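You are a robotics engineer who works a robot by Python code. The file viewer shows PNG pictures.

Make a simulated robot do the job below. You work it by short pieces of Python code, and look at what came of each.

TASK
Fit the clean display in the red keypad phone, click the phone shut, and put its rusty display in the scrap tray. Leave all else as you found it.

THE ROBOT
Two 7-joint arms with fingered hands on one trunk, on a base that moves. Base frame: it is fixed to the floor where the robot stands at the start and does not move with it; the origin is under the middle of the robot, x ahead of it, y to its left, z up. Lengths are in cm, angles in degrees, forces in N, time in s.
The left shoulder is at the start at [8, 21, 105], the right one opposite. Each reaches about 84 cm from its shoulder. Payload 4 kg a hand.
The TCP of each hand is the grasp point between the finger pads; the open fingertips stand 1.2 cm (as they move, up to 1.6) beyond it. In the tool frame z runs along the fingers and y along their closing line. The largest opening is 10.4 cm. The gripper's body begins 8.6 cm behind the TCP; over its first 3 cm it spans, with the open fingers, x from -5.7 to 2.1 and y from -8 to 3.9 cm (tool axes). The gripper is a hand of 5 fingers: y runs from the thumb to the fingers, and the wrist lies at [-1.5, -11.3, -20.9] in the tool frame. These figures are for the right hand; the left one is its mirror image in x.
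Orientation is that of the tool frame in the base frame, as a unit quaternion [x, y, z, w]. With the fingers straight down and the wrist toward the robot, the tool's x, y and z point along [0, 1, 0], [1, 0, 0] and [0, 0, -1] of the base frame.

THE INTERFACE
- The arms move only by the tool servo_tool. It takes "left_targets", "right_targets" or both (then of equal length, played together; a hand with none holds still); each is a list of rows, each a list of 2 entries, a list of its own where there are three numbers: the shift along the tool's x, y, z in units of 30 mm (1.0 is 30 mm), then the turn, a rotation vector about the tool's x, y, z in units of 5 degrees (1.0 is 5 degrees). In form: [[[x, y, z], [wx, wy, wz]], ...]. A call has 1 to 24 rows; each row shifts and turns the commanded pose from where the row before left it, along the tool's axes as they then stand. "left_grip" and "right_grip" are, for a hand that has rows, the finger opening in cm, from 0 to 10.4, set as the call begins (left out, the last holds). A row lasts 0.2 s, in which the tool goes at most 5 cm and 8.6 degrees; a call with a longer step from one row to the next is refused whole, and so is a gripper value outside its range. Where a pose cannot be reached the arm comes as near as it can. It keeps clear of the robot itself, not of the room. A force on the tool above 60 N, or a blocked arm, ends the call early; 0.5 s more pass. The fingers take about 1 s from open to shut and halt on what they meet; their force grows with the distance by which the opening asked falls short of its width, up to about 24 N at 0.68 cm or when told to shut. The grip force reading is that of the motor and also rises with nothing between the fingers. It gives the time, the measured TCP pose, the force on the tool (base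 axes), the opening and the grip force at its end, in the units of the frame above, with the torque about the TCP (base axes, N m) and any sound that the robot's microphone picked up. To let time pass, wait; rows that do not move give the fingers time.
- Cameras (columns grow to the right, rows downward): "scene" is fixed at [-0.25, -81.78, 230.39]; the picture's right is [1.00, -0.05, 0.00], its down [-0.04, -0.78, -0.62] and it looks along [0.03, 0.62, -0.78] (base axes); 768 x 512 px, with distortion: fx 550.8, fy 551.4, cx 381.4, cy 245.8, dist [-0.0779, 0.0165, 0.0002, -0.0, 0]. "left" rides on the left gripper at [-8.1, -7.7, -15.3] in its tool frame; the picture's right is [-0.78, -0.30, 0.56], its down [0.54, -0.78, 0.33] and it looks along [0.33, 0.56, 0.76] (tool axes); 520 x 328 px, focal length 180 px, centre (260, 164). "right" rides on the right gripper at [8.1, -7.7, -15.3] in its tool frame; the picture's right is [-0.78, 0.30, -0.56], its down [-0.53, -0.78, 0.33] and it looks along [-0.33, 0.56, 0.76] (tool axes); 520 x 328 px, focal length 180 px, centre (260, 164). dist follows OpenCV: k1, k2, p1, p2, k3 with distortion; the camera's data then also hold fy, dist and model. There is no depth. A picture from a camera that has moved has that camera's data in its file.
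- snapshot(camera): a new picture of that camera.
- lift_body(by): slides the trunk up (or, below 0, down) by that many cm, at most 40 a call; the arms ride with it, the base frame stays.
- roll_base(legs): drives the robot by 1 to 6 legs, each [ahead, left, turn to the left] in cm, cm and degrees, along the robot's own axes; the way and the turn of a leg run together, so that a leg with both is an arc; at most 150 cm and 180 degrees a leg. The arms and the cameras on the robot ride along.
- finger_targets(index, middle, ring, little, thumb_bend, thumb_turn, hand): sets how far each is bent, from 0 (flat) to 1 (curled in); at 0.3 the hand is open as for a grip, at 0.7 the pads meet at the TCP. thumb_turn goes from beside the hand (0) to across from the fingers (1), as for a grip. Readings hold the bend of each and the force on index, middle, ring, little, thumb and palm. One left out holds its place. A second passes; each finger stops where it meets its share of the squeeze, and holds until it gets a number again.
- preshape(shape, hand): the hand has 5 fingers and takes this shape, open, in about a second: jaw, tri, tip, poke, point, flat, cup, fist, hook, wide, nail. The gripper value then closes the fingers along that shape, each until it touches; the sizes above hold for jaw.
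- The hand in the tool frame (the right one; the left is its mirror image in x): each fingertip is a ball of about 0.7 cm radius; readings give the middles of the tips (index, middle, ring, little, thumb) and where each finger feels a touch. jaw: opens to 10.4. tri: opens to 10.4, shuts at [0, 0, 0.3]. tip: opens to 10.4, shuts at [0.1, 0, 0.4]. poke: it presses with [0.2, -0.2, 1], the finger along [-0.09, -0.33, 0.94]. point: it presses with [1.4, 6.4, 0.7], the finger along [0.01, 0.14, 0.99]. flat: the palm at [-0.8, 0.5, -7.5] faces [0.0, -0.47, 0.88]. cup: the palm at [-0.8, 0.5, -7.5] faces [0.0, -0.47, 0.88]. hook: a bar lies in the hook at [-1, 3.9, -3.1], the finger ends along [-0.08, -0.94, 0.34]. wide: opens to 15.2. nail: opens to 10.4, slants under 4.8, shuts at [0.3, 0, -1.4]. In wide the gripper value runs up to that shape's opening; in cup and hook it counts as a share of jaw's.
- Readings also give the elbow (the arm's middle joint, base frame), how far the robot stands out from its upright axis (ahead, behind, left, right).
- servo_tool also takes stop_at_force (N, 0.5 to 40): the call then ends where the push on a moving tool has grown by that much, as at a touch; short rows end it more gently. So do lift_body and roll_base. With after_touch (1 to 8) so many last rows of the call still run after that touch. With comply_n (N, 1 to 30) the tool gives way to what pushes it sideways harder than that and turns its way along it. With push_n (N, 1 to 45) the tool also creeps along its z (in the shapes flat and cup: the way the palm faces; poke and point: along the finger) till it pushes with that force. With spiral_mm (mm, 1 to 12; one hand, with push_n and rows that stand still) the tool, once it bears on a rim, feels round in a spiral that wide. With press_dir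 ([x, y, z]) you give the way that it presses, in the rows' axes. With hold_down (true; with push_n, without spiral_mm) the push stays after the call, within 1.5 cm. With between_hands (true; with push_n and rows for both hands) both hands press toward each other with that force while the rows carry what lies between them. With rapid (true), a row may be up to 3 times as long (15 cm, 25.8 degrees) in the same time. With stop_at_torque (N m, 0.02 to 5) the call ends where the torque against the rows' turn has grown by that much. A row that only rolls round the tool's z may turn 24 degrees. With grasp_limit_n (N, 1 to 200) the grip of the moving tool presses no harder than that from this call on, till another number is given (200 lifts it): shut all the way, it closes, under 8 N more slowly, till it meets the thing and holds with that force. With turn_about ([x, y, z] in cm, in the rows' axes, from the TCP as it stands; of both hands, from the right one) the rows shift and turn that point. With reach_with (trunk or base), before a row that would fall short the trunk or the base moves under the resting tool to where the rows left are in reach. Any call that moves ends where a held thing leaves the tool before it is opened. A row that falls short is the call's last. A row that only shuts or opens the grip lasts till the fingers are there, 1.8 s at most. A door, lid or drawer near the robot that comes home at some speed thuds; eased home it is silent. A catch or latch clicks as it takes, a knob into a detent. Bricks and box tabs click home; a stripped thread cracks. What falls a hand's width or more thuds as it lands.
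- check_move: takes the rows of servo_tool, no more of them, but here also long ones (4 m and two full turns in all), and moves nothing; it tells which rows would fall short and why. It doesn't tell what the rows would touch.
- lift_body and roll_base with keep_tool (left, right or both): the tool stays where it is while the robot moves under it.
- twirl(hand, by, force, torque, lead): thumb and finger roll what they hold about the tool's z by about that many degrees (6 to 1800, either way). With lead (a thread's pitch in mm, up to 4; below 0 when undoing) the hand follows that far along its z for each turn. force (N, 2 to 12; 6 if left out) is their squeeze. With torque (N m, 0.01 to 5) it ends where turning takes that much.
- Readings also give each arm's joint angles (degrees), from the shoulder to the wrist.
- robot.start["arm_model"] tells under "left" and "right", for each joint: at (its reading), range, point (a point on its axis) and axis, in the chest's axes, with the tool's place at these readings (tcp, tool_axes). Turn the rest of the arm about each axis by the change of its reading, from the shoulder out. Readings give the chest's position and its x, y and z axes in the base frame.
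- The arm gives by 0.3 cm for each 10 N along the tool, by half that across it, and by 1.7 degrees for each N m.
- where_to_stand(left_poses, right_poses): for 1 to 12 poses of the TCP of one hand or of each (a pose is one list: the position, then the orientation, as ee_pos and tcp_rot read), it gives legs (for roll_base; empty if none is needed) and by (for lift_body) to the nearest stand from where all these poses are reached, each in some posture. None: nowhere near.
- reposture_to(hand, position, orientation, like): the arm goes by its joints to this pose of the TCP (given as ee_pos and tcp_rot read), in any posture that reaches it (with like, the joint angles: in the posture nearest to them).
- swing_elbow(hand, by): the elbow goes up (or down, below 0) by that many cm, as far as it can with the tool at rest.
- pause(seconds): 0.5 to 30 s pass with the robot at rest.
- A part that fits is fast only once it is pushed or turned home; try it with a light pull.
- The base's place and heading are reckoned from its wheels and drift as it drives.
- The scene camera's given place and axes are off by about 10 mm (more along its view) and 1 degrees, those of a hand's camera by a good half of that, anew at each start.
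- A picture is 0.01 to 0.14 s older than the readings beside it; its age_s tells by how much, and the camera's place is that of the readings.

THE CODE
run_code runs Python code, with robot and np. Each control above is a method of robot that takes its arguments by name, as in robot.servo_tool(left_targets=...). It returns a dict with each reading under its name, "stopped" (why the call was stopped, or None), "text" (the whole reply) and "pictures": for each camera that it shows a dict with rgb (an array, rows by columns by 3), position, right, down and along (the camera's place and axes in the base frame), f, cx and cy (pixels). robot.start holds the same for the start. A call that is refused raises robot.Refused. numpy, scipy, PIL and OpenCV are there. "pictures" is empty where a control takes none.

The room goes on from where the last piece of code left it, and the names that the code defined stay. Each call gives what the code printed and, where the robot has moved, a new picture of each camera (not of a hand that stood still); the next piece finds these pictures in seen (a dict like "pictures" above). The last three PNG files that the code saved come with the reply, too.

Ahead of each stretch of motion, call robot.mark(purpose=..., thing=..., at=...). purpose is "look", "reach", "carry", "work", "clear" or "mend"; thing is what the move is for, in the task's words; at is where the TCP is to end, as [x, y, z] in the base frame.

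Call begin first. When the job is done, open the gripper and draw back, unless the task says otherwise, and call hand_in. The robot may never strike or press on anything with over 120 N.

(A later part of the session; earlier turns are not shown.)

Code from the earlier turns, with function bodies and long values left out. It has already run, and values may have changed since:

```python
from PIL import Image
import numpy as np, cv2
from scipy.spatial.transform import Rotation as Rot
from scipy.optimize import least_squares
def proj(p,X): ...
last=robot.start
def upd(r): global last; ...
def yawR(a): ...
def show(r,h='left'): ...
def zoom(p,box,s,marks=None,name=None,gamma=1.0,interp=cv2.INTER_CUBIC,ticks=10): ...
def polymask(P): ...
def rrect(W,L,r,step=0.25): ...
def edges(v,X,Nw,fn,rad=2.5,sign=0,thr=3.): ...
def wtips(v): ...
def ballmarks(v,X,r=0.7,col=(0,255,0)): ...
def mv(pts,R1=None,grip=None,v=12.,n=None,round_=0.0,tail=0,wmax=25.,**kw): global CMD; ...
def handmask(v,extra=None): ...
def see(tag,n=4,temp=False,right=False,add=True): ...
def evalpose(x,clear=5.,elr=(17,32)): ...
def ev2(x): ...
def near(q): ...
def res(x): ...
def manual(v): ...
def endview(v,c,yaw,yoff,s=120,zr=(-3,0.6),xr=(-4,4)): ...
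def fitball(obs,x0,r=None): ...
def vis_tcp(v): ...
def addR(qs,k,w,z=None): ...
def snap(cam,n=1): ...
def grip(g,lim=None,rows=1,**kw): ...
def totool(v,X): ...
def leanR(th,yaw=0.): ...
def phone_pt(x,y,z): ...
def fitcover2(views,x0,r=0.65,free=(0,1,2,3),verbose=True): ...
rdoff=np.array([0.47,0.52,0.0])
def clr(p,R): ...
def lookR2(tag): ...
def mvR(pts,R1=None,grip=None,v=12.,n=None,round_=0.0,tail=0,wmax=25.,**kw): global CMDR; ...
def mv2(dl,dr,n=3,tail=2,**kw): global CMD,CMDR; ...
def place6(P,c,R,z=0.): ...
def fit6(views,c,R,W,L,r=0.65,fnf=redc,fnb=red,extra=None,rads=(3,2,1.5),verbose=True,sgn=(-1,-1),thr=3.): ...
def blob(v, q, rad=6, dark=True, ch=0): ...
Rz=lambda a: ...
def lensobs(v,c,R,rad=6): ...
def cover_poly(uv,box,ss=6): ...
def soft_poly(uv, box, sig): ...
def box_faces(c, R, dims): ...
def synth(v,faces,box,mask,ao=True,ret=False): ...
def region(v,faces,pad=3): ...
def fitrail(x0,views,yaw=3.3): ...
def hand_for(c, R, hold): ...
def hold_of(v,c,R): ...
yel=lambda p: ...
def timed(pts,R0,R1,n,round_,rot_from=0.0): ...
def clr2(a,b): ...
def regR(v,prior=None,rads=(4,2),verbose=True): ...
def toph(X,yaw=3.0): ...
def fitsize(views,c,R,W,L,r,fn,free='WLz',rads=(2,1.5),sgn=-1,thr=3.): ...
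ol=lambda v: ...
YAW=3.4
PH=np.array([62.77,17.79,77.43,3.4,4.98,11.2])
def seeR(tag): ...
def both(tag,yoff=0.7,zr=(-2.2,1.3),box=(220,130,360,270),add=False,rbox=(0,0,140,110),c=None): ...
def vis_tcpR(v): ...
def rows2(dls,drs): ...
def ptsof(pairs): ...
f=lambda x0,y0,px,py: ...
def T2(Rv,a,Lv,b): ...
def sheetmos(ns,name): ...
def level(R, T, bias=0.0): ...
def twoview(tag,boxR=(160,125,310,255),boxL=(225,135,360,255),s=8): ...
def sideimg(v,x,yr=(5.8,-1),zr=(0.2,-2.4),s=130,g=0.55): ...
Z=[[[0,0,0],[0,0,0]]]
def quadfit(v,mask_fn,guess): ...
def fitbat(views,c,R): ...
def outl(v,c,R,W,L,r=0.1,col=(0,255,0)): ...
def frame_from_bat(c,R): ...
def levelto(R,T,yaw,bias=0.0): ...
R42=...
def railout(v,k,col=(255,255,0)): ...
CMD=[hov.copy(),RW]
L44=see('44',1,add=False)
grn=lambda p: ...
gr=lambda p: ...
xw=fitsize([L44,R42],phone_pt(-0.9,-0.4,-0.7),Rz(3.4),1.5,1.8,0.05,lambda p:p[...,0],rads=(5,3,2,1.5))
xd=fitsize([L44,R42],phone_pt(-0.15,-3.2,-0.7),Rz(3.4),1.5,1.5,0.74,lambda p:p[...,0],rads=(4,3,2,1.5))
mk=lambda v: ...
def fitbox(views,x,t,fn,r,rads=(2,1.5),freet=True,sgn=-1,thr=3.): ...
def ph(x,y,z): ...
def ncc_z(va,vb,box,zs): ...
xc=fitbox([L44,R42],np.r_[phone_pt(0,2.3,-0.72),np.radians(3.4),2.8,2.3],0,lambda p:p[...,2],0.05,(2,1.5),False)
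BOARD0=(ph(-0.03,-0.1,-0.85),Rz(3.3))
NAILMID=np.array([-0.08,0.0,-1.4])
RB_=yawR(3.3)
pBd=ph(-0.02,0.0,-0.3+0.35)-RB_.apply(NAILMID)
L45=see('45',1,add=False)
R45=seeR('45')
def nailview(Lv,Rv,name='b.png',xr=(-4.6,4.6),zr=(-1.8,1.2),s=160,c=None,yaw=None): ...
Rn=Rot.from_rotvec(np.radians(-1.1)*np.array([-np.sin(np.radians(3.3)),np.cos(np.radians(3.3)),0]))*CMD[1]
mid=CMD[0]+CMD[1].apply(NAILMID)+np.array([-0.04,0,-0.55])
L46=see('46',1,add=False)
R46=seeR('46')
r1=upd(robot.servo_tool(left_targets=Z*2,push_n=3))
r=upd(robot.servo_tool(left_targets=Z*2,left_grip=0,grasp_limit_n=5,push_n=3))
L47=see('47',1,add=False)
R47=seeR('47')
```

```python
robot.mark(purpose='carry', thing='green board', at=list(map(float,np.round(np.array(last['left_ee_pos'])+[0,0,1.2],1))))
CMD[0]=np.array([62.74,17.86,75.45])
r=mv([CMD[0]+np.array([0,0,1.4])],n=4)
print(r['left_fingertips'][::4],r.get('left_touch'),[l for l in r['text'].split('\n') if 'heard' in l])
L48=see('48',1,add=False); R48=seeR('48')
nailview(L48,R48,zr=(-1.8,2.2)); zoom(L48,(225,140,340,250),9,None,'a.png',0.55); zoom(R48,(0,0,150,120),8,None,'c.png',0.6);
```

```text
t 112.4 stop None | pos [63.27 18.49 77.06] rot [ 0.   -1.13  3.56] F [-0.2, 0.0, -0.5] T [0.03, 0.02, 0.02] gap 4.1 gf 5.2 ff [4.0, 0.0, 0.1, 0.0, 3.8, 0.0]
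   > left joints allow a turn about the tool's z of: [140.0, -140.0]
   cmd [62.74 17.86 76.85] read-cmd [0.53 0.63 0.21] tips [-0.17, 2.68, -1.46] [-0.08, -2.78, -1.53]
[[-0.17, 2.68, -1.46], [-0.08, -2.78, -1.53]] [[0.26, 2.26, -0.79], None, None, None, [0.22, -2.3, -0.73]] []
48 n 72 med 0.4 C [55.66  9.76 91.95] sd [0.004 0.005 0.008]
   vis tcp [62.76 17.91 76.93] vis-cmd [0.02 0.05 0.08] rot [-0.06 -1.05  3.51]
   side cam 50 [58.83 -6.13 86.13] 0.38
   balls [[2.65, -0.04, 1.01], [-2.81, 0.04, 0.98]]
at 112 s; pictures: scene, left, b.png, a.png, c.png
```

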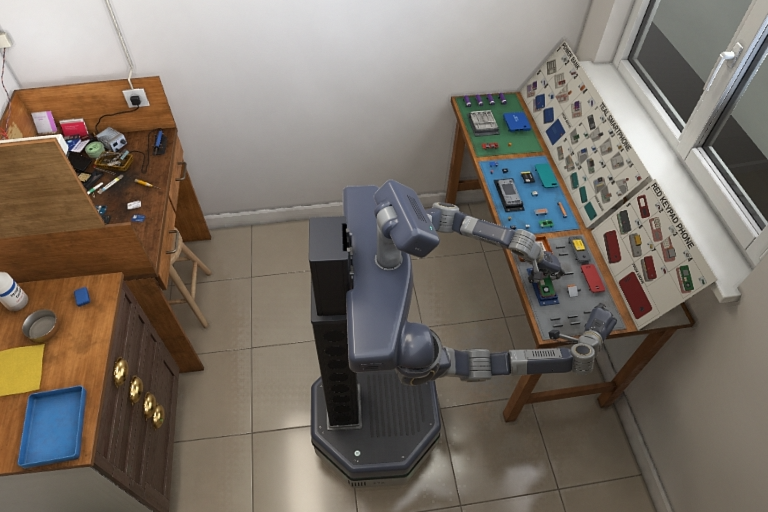

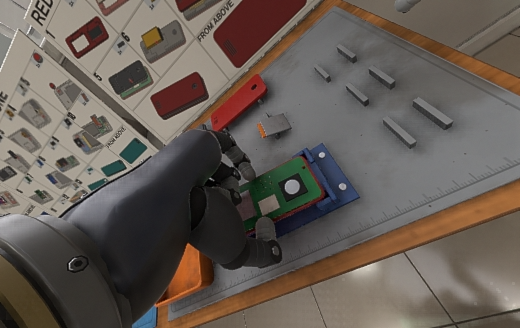

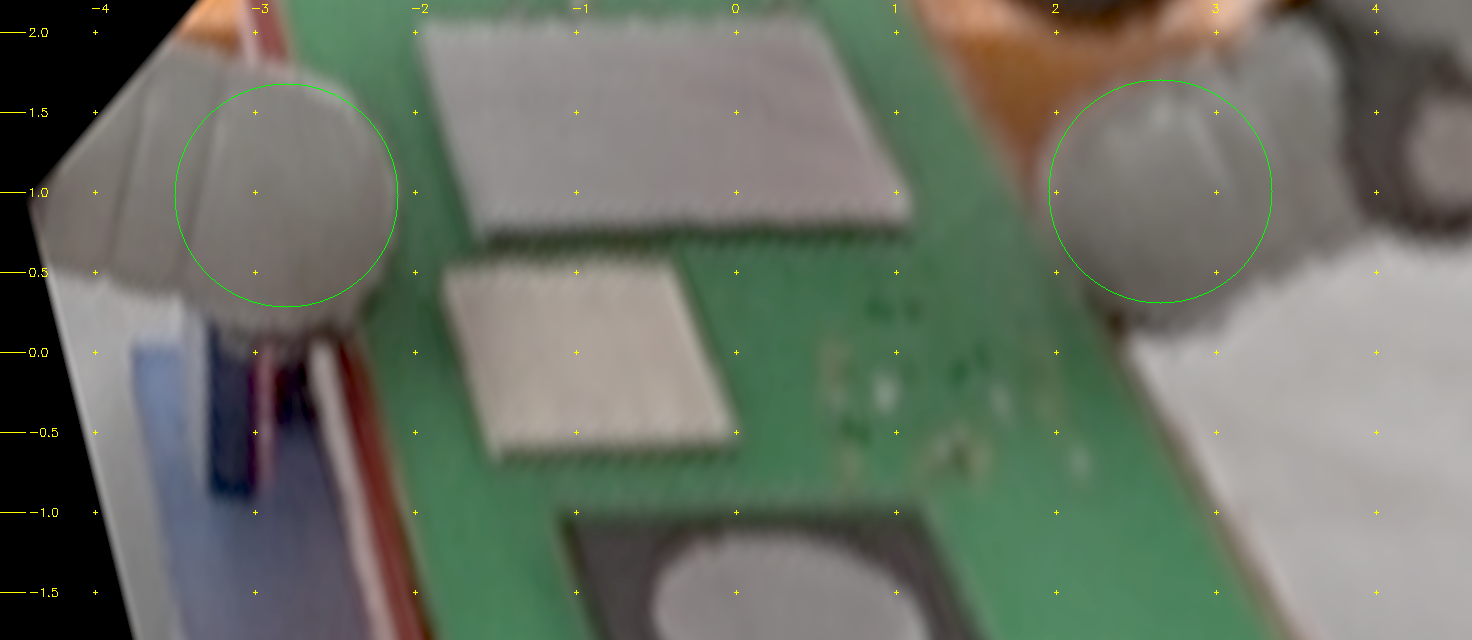

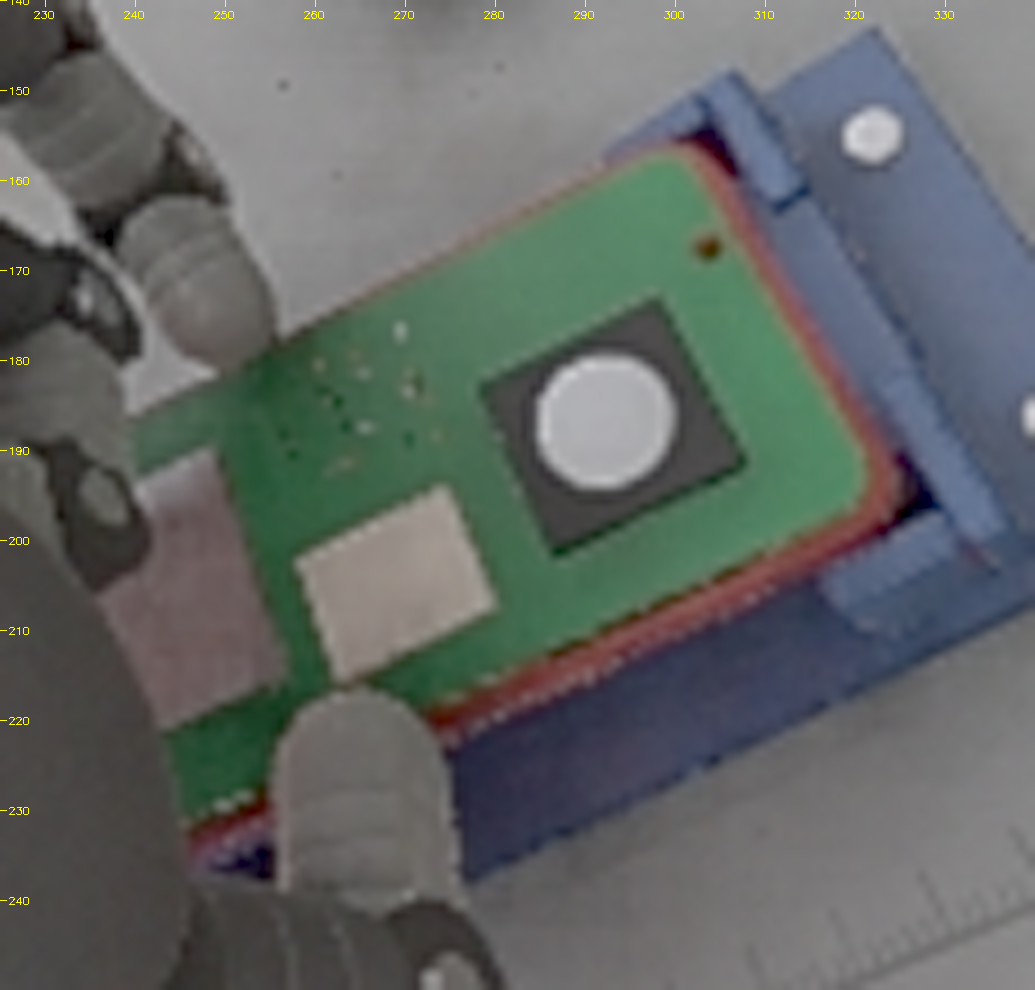

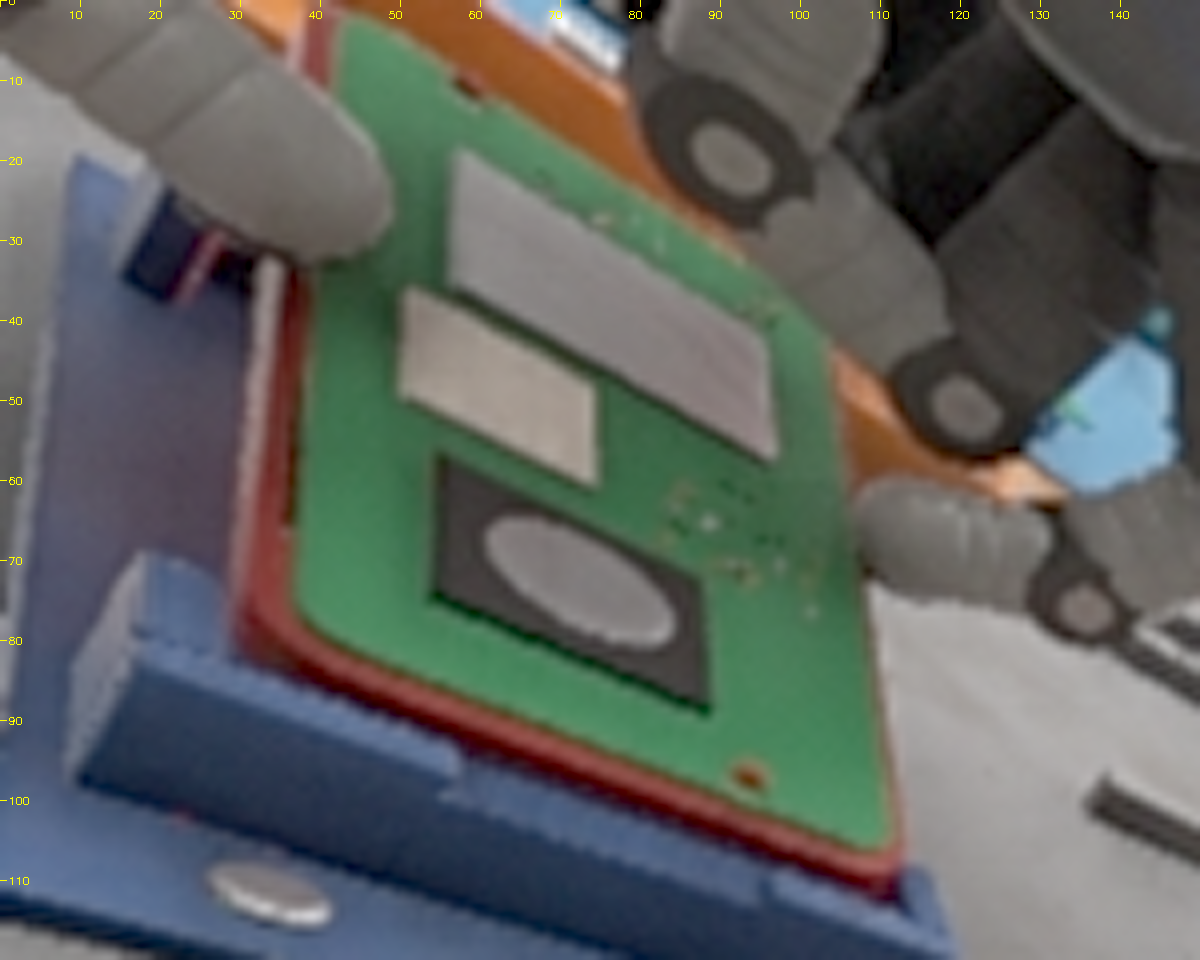

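```python
robot.mark(purpose='mend', thing='red phone shell (back into its holder)', at=list(map(float,np.round(np.array(last['left_ee_pos'])-[0,0,1.4],1))))
r=mv([CMD[0]+np.array([0.03,-0.03,-1.36])],n=5)
print(r['left_fingertips'][::4],r.get('left_touch'),[l for l in r['text'].split('\n') if 'heard' in l])
L49=see('49',1,add=False); R49=seeR('49')
nailview(L49,R49); zoom(L49,(225,140,340,250),9,None,'a.png',0.55); zoom(R49,(0,0,150,120),8,None,'c.png',0.6);
```

```text
t 113.6 stop None | pos [63.34 18.46 75.83] rot [ 0.   -1.13  3.56] F [0.8, 0.8, 4.3] T [-0.02, 0.05, 0.0] gap 4.13 gf 4.9 ff [5.3, 0.0, 0.1, 0.0, 5.8, 0.1]
   > left joints allow a turn about the tool's z of: [140.0, -140.0]
   cmd [62.77 17.83 75.49] read-cmd [0.57 0.63 0.34] tips [-0.02, 2.79, -1.41] [-0.08, -2.78, -1.53]
[[-0.02, 2.79, -1.41], [-0.08, -2.78, -1.53]] [[0.32, 2.39, -0.83], None, None, None, [0.15, -2.3, -0.81]] []
49 n 70 med 0.49 C [55.66  9.73 90.8 ] sd [0.004 0.005 0.008]
   vis tcp [62.76 17.88 75.78] vis-cmd [-0.01  0.05  0.29] rot [-0.09 -1.1   3.58]
   side cam 50 [58.81 -6.12 86.15] 0.4
   balls [[2.76, 0.08, -0.18], [-2.81, 0.0, -0.17]]
at 114 s; pictures: scene, left, b.png, a.png, c.png
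```

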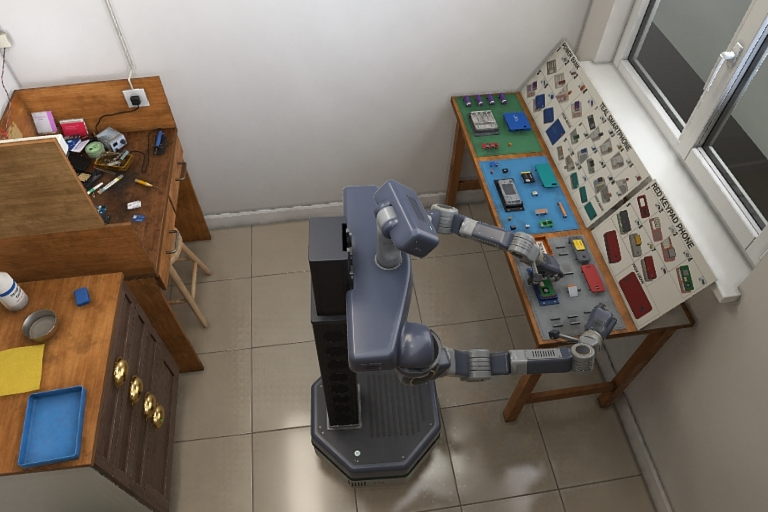

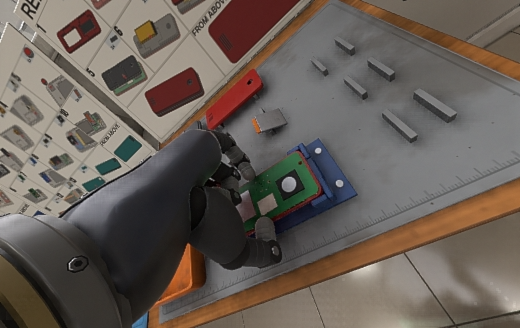

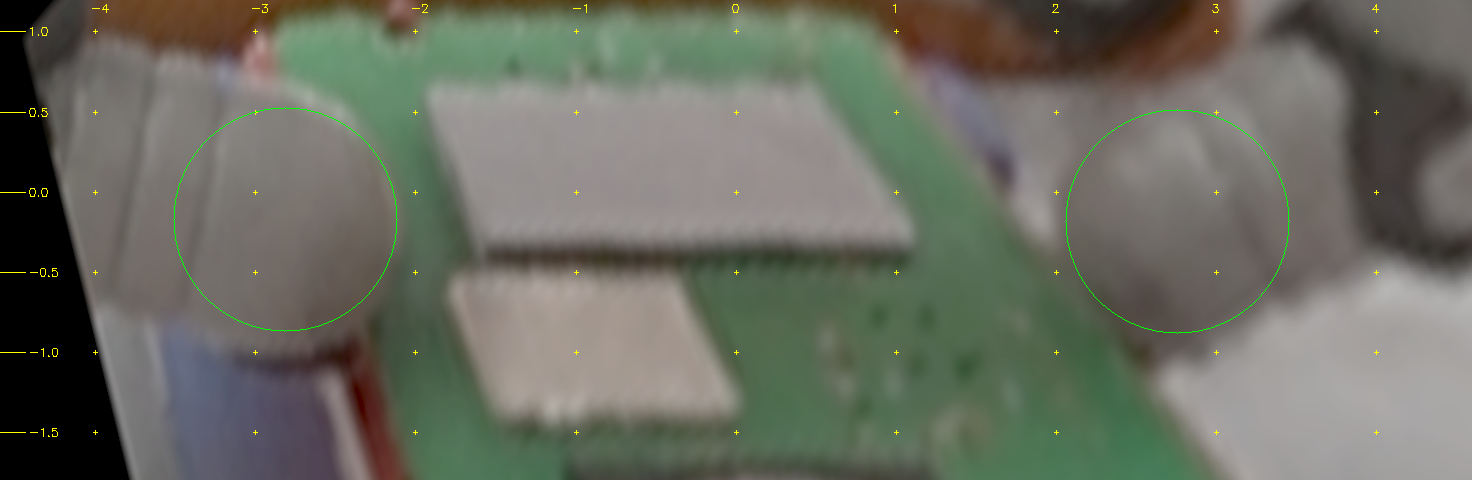

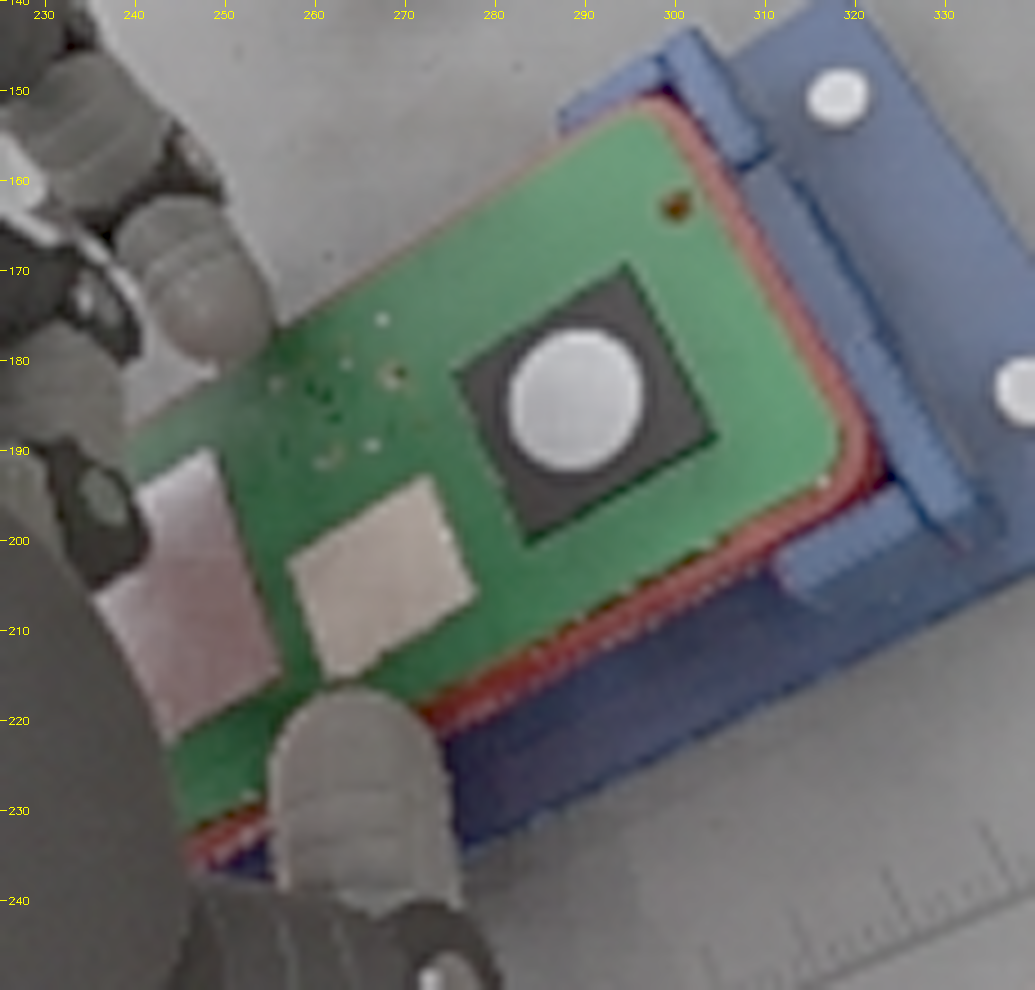

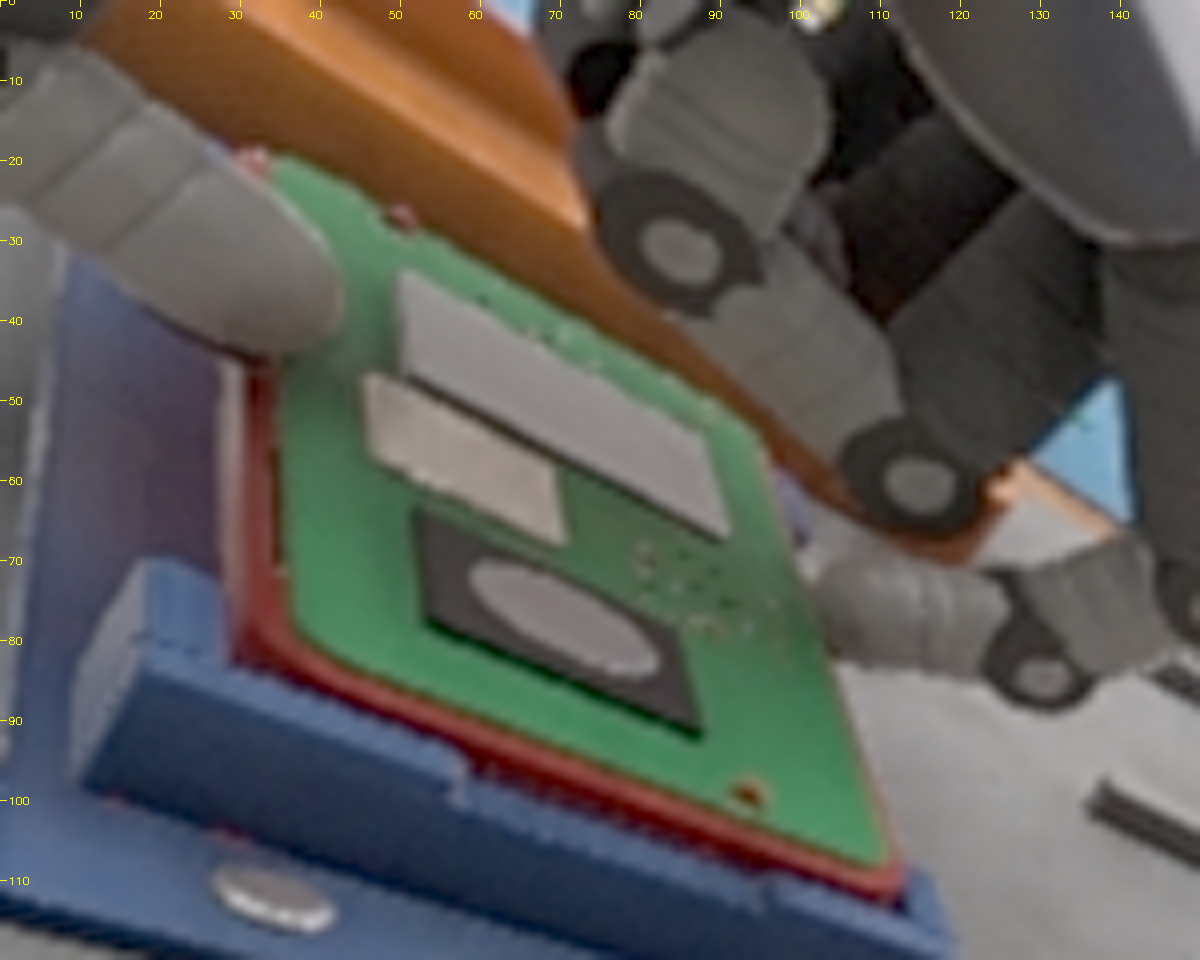

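```python
NAILMASK=polymask([(0,328),(0,200),(60,205),(180,135),(225,125),(252,150),(258,176),(250,184),(247,200),(237,208),(246,232),(253,228),(256,216),(268,213),(277,224),(283,250),(280,268),(235,272),(190,250),(150,328)])>0
def rmask(L):
    # mask of the left thumb and index tips in the side view
    return None
def fitparts(views,c,R,parts,rads=(3,2,1.5),verbose=True,prior=(0.3,1.0),thr=3.):
    c=np.array(c,float)
    for rad in rads:
        E=[]
        for v in views:
            for pc,W,L_,r_,t,fn,sg in parts:
                P,N=rrect(W,L_,r_); Pl=np.c_[P+pc[:2],np.full(len(P),pc[2])]; Nw=place6(N,np.zeros(3),R)
                fa=((v['position']-c-R.apply(Pl))*Nw).sum(1)>0; Pl[:,2]-=fa*t
                e,n,ok=edges(v,c+R.apply(Pl),Nw,fn,rad,sg,thr); E.append((v,Pl[ok],e[ok],n[ok]))
        def res(q):
            Rq=R*Rot.from_rotvec(q[3:])
            return np.concatenate([((proj(v,c+q[:3]+Rq.apply(Pl))-e)*n).sum(1) for v,Pl,e,n in E if len(Pl)]+[q[:3]*prior[0],q[3:]*prior[1]])
        s=least_squares(res,np.zeros(6),loss='cauchy',f_scale=0.25); c=c+s.x[:3];R=R*Rot.from_rotvec(s.x[3:])
    if verbose: print('   parts',c.round(2),'ph',toph(c,YAW),'yaw/tilt/roll',R.as_euler('ZXY',degrees=True).round(2),'med',np.median(np.abs(s.fun)).round(2),len(s.fun))
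    return c,R
def partout(v,c,R,parts,col=(255,255,0)): return sum([outl(v,c+R.apply(p[0]),R,p[1],p[2],p[3],col) for p in parts],[])
for v in [L45,L46,L47,L48,L49]: v['occ']=NAILMASK
vs=[L44,L45,R42]
xB=fitbox(vs,np.r_[BOARD0[0],np.radians(3.3),4.5,10.7],0.17,grn,0.5,(2,1.5),False)
xc=fitbox(vs,xc[:6],0,lambda p:p[...,2],0.05,(2,1.5),False); xw=fitbox(vs,xw[:6],0,lambda p:p[...,0],0.05,(2,1.5),False); xd=fitbox(vs,np.r_[xd[:3],0.06,1.43,1.43],0,lambda p:p[...,0],0.7,(2,1.5),False)
cB0=xB[:3].copy(); RB0=Rot.from_euler('z',xB[3]); loc=lambda x:RB0.inv().apply(x[:3]-cB0)
BOARD=[(np.zeros(3),xB[4],xB[5],0.5,0.17,grn,-1),(loc(xc),xc[4],xc[5],0.05,0,lambda p:p[...,2],-1),(loc(xw),xw[4],xw[5],0.05,0,lambda p:p[...,0],-1),(loc(xd),xd[4],xd[5],min(xd[4:6])/2-0.005,0,lambda p:p[...,0],-1)]
for a,b in [(L45,R45),(L47,R47),(L49,R49)]: cb,Rb=fitparts([a,b],cB0,RB0,BOARD)
zoom(L49,(225,140,340,250),9,partout(L49,cb,Rb,BOARD),'a.png',0.55); zoom(R49,(0,0,150,120),8,partout(R49,cb,Rb,BOARD),'b.png',0.6);
```

```text
box [-0.04 -0.11 -0.83] yaw 3.27 [ 4.45 10.63  0.17] med 0.1 sd [0.   0.01 0.01 0.   0.01 0.01 0.  ]
   box [ 0.    2.15 -0.68] yaw 3.51 [2.8  2.27 0.  ] med 0.09 sd [0.01 0.02 0.01 0.   0.01 0.04 0.  ]
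   box [-1.   -0.67 -0.73] yaw 3.93 [1.4  1.78 0.07] med 0.09 sd [0.   0.01 0.01 0.   0.01 0.01 0.01]
   box [-0.44 -3.35 -0.7 ] yaw 11.02 [1.42 1.39 0.  ] med 0.06 sd [0.   0.   0.01 0.3  0.02 0.02 0.  ]
   parts [62.73 17.68 76.6 ] ph [-0.05 -0.11 -0.83] yaw/tilt/roll [ 3.44  0.13 -0.01] med 0.1 428
   parts [62.72 17.69 76.59] ph [-0.05 -0.1  -0.84] yaw/tilt/roll [ 3.45  0.1  -0.06] med 0.11 439
   parts [62.66 17.68 76.74] ph [-0.11 -0.11 -0.69] yaw/tilt/roll [ 4.2   1.58 -0.31] med 0.11 436
at 114 s; pictures: a.png, b.png
```

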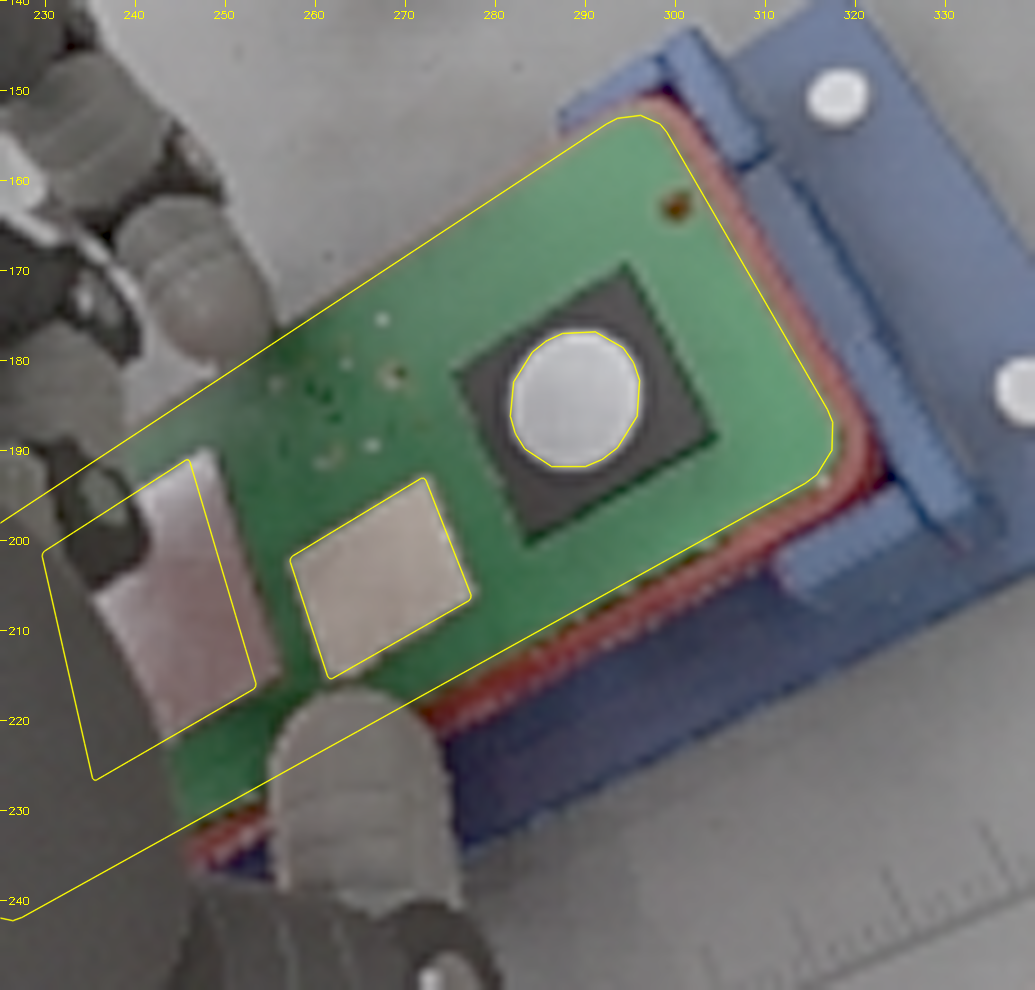

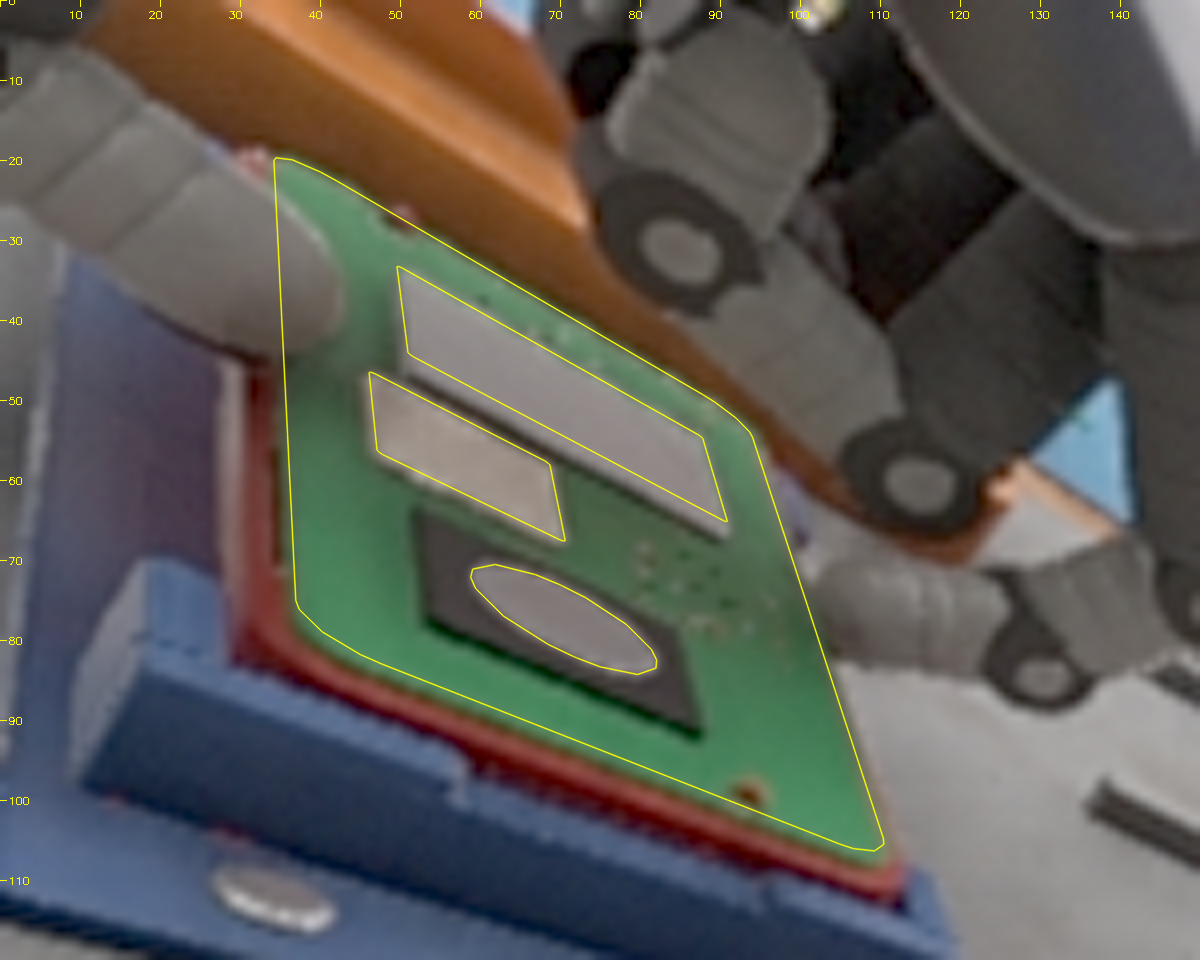

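```python
xc=fitbox(vs,np.r_[ph(0,2.0,-0.68),0.06,2.8,2.56],0,lambda p:p[...,2],0.05,(1.5,1.5),False)
BOARD[1]=(loc(xc),xc[4],xc[5],0.05,0,lambda p:p[...,2],-1)
R2_=Rz(-0.7)*CMD[1]
r=mv([CMD[0]+np.array([0.03,0,0.27]),CMD[0]+np.array([0.15,0.02,0.27]),CMD[0]+np.array([0.15,0.02,-0.06])],R2_,n=5)
print(r['left_fingertips'][::4],r.get('left_touch'),[l for l in r['text'].split('\n') if 'heard' in l])
L50=see('50',1,add=False); R50=seeR('50'); L50['occ']=NAILMASK
cb,Rb=fitparts([L50,R50],cB0,RB0,BOARD)
zoom(L50,(225,140,340,250),9,partout(L50,cb,Rb,BOARD),'a.png',0.55); zoom(R50,(0,0,150,120),8,None,'b.png',0.6);
```

```text
box [ 0.01  2.02 -0.65] yaw 3.55 [2.75 2.49 0.09] med 0.08 sd [0.   0.01 0.01 0.   0.01 0.02 0.01]
t 114.7 stop None | pos [63.42 18.53 75.69] rot [-0.16 -0.97  2.75] F [-0.8, 1.7, 1.7] T [-0.05, 0.02, 0.04] gap 4.11 gf 5.3 ff [4.3, 0.1, 0.0, 0.0, 5.8, 0.1]
   > left joints allow a turn about the tool's z of: [140.0, -140.0]
   cmd [62.92 17.85 75.43] read-cmd [0.5  0.68 0.26] tips [-0.16, 2.77, -1.35] [-0.08, -2.78, -1.53]
[[-0.16, 2.77, -1.35], [-0.08, -2.78, -1.53]] [[0.24, 2.28, -0.86], None, None, None, [0.2, -2.22, -0.72]] []
50 n 70 med 0.53 C [55.74  9.86 90.72] sd [0.004 0.005 0.008]
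   vis tcp [62.9  17.86 75.65] vis-cmd [-0.02  0.01  0.22] rot [-0.21 -0.85  2.69]
   side cam 50 [58.8  -6.1  86.17] 0.51
   parts [62.77 17.69 76.59] ph [-0.   -0.1  -0.84] yaw/tilt/roll [ 3.26  0.15 -0.73] med 0.13 444
at 115 s; pictures: scene, a.png, b.png
```

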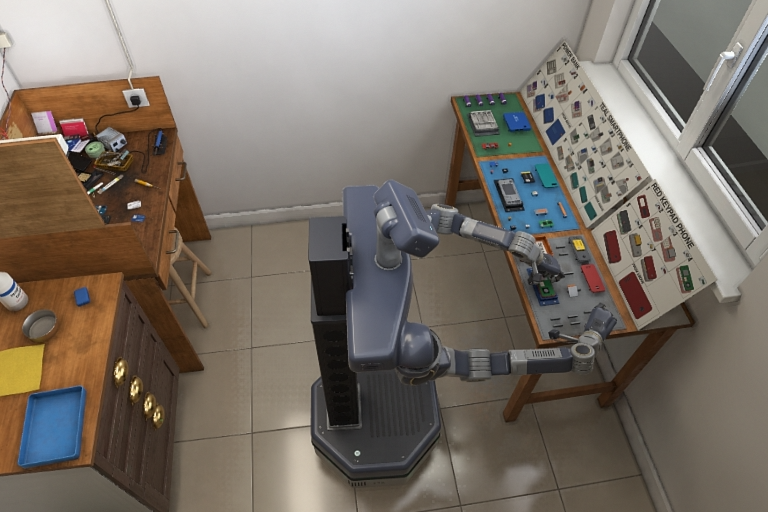

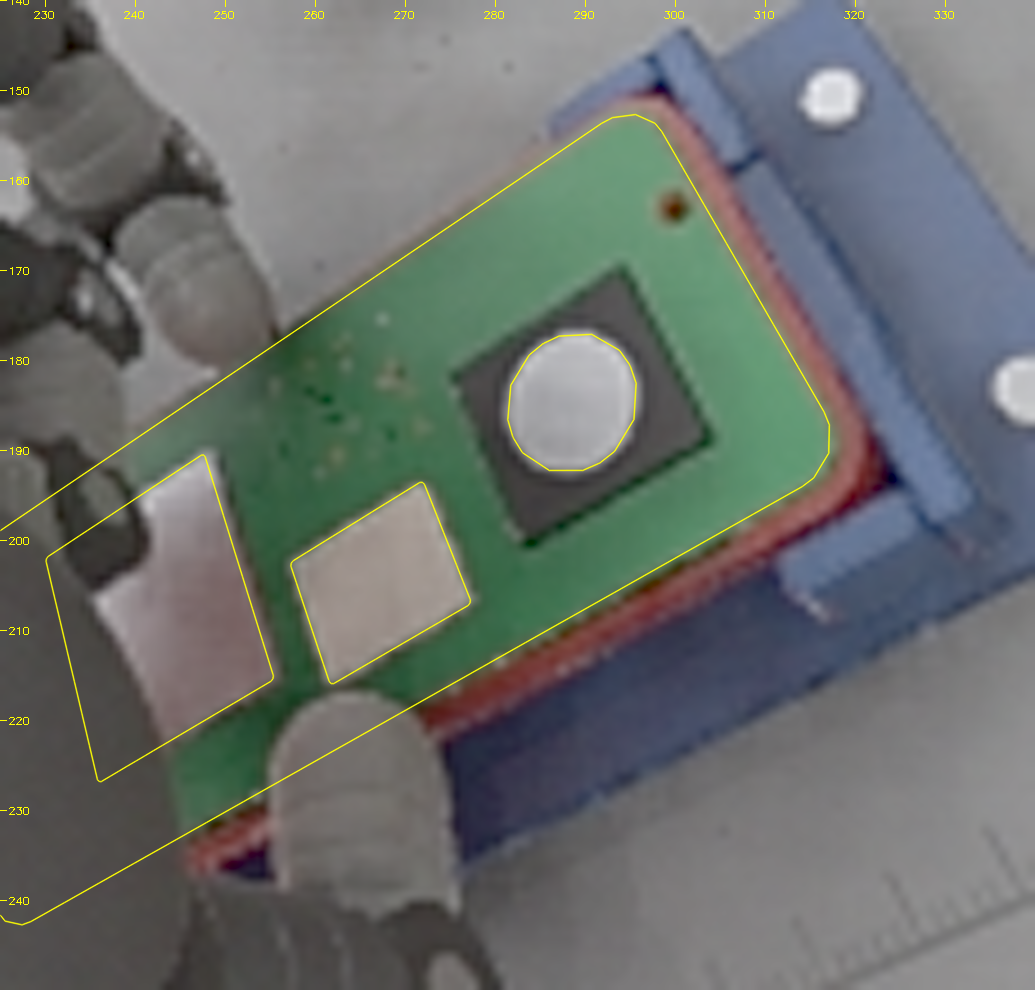

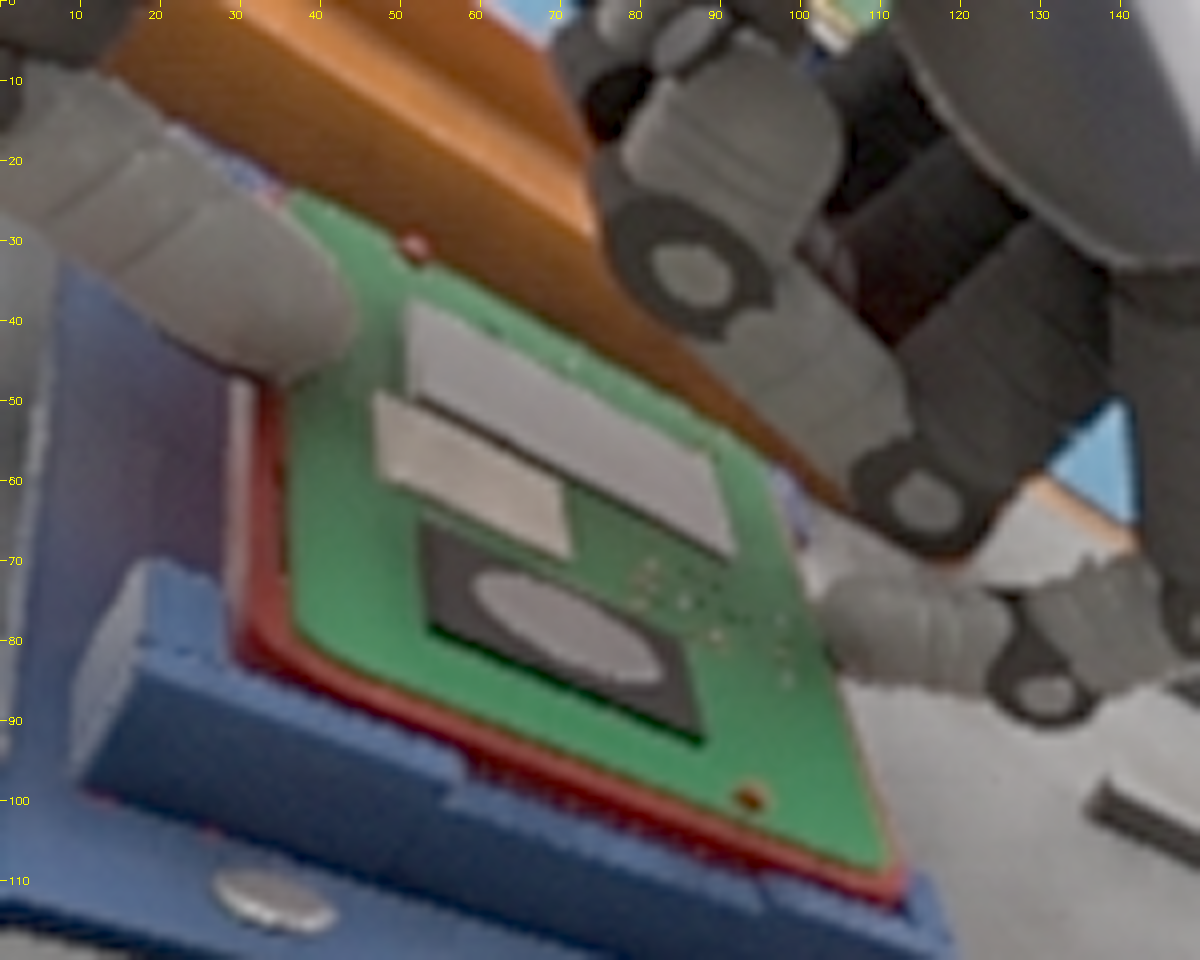

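```python
robot.mark(purpose='work', thing='green board (wedge it off its pins)', at=list(map(float,last['left_ee_pos'])))
r1=upd(robot.servo_tool(left_targets=Z*2,push_n=5))
r=upd(robot.servo_tool(left_targets=Z*2,left_grip=0,grasp_limit_n=200,push_n=5))
for q in (r1,r): show(q); print(q['left_fingertips'][::4],q.get('left_touch'),[l for l in q['text'].split('\n') if 'heard' in l or 'left_mean' in l])
L51=see('51',1,add=False); R51=seeR('51'); L51['occ']=NAILMASK
cb,Rb=fitparts([L51,R51],cB0,RB0,BOARD)
nailview(L51,R51); zoom(L51,(225,140,340,250),9,None,'a.png',0.55); zoom(R51,(0,0,150,120),8,None,'c.png',0.6);
```

```text
t 115.3 stop None | pos [63.42 18.52 75.67] rot [-0.16 -0.97  2.75] F [-0.1, 2.2, 4.1] T [-0.01, 0.02, 0.03] gap 4.13 gf 4.6 ff [5.7, 0.0, 0.0, 0.1, 6.5, 0.1]
   > left joints allow a turn about the tool's z of: [140.0, -140.0]
[[-0.16, 2.77, -1.35], [-0.08, -2.78, -1.53]] [[0.25, 2.27, -0.84], None, None, None, [0.14, -2.31, -0.69]] ['left_mean force: [-0.78, 1.01, 3.52]']
t 116.2 stop None | pos [63.42 18.52 75.73] rot [-0.08 -0.89  2.68] F [-4.0, 2.4, 5.5] T [-0.03, 0.05, -0.05] gap 3.81 gf 23.7 ff [19.9, 0.1, 0.0, 0.0, 23.9, 0.0]
   > left joints allow a turn about the tool's z of: [140.0, -140.0]
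[[-0.16, 2.68, -1.31], [-0.08, -2.78, -1.53]] [[0.32, 2.29, -0.67], None, None, None, [0.16, -2.12, -0.7]] ['left_mean force: [-2.77, 1.72, 5.76]']
51 n 70 med 0.48 C [55.73  9.86 90.76] sd [0.004 0.005 0.008]
   vis tcp [62.9  17.86 75.69] vis-cmd [-0.02  0.01  0.26] rot [-0.19 -0.84  2.6 ]
   side cam 51 [58.79 -6.11 86.15] 0.45
   parts [62.8  17.68 76.59] ph [ 0.02 -0.11 -0.84] yaw/tilt/roll [ 3.77  0.2  -0.73] med 0.2 449
   balls [[2.79, -0.13, -0.39], [-2.67, 0.02, -0.25]]
at 116 s; pictures: scene, left, b.png, a.png, c.png
```

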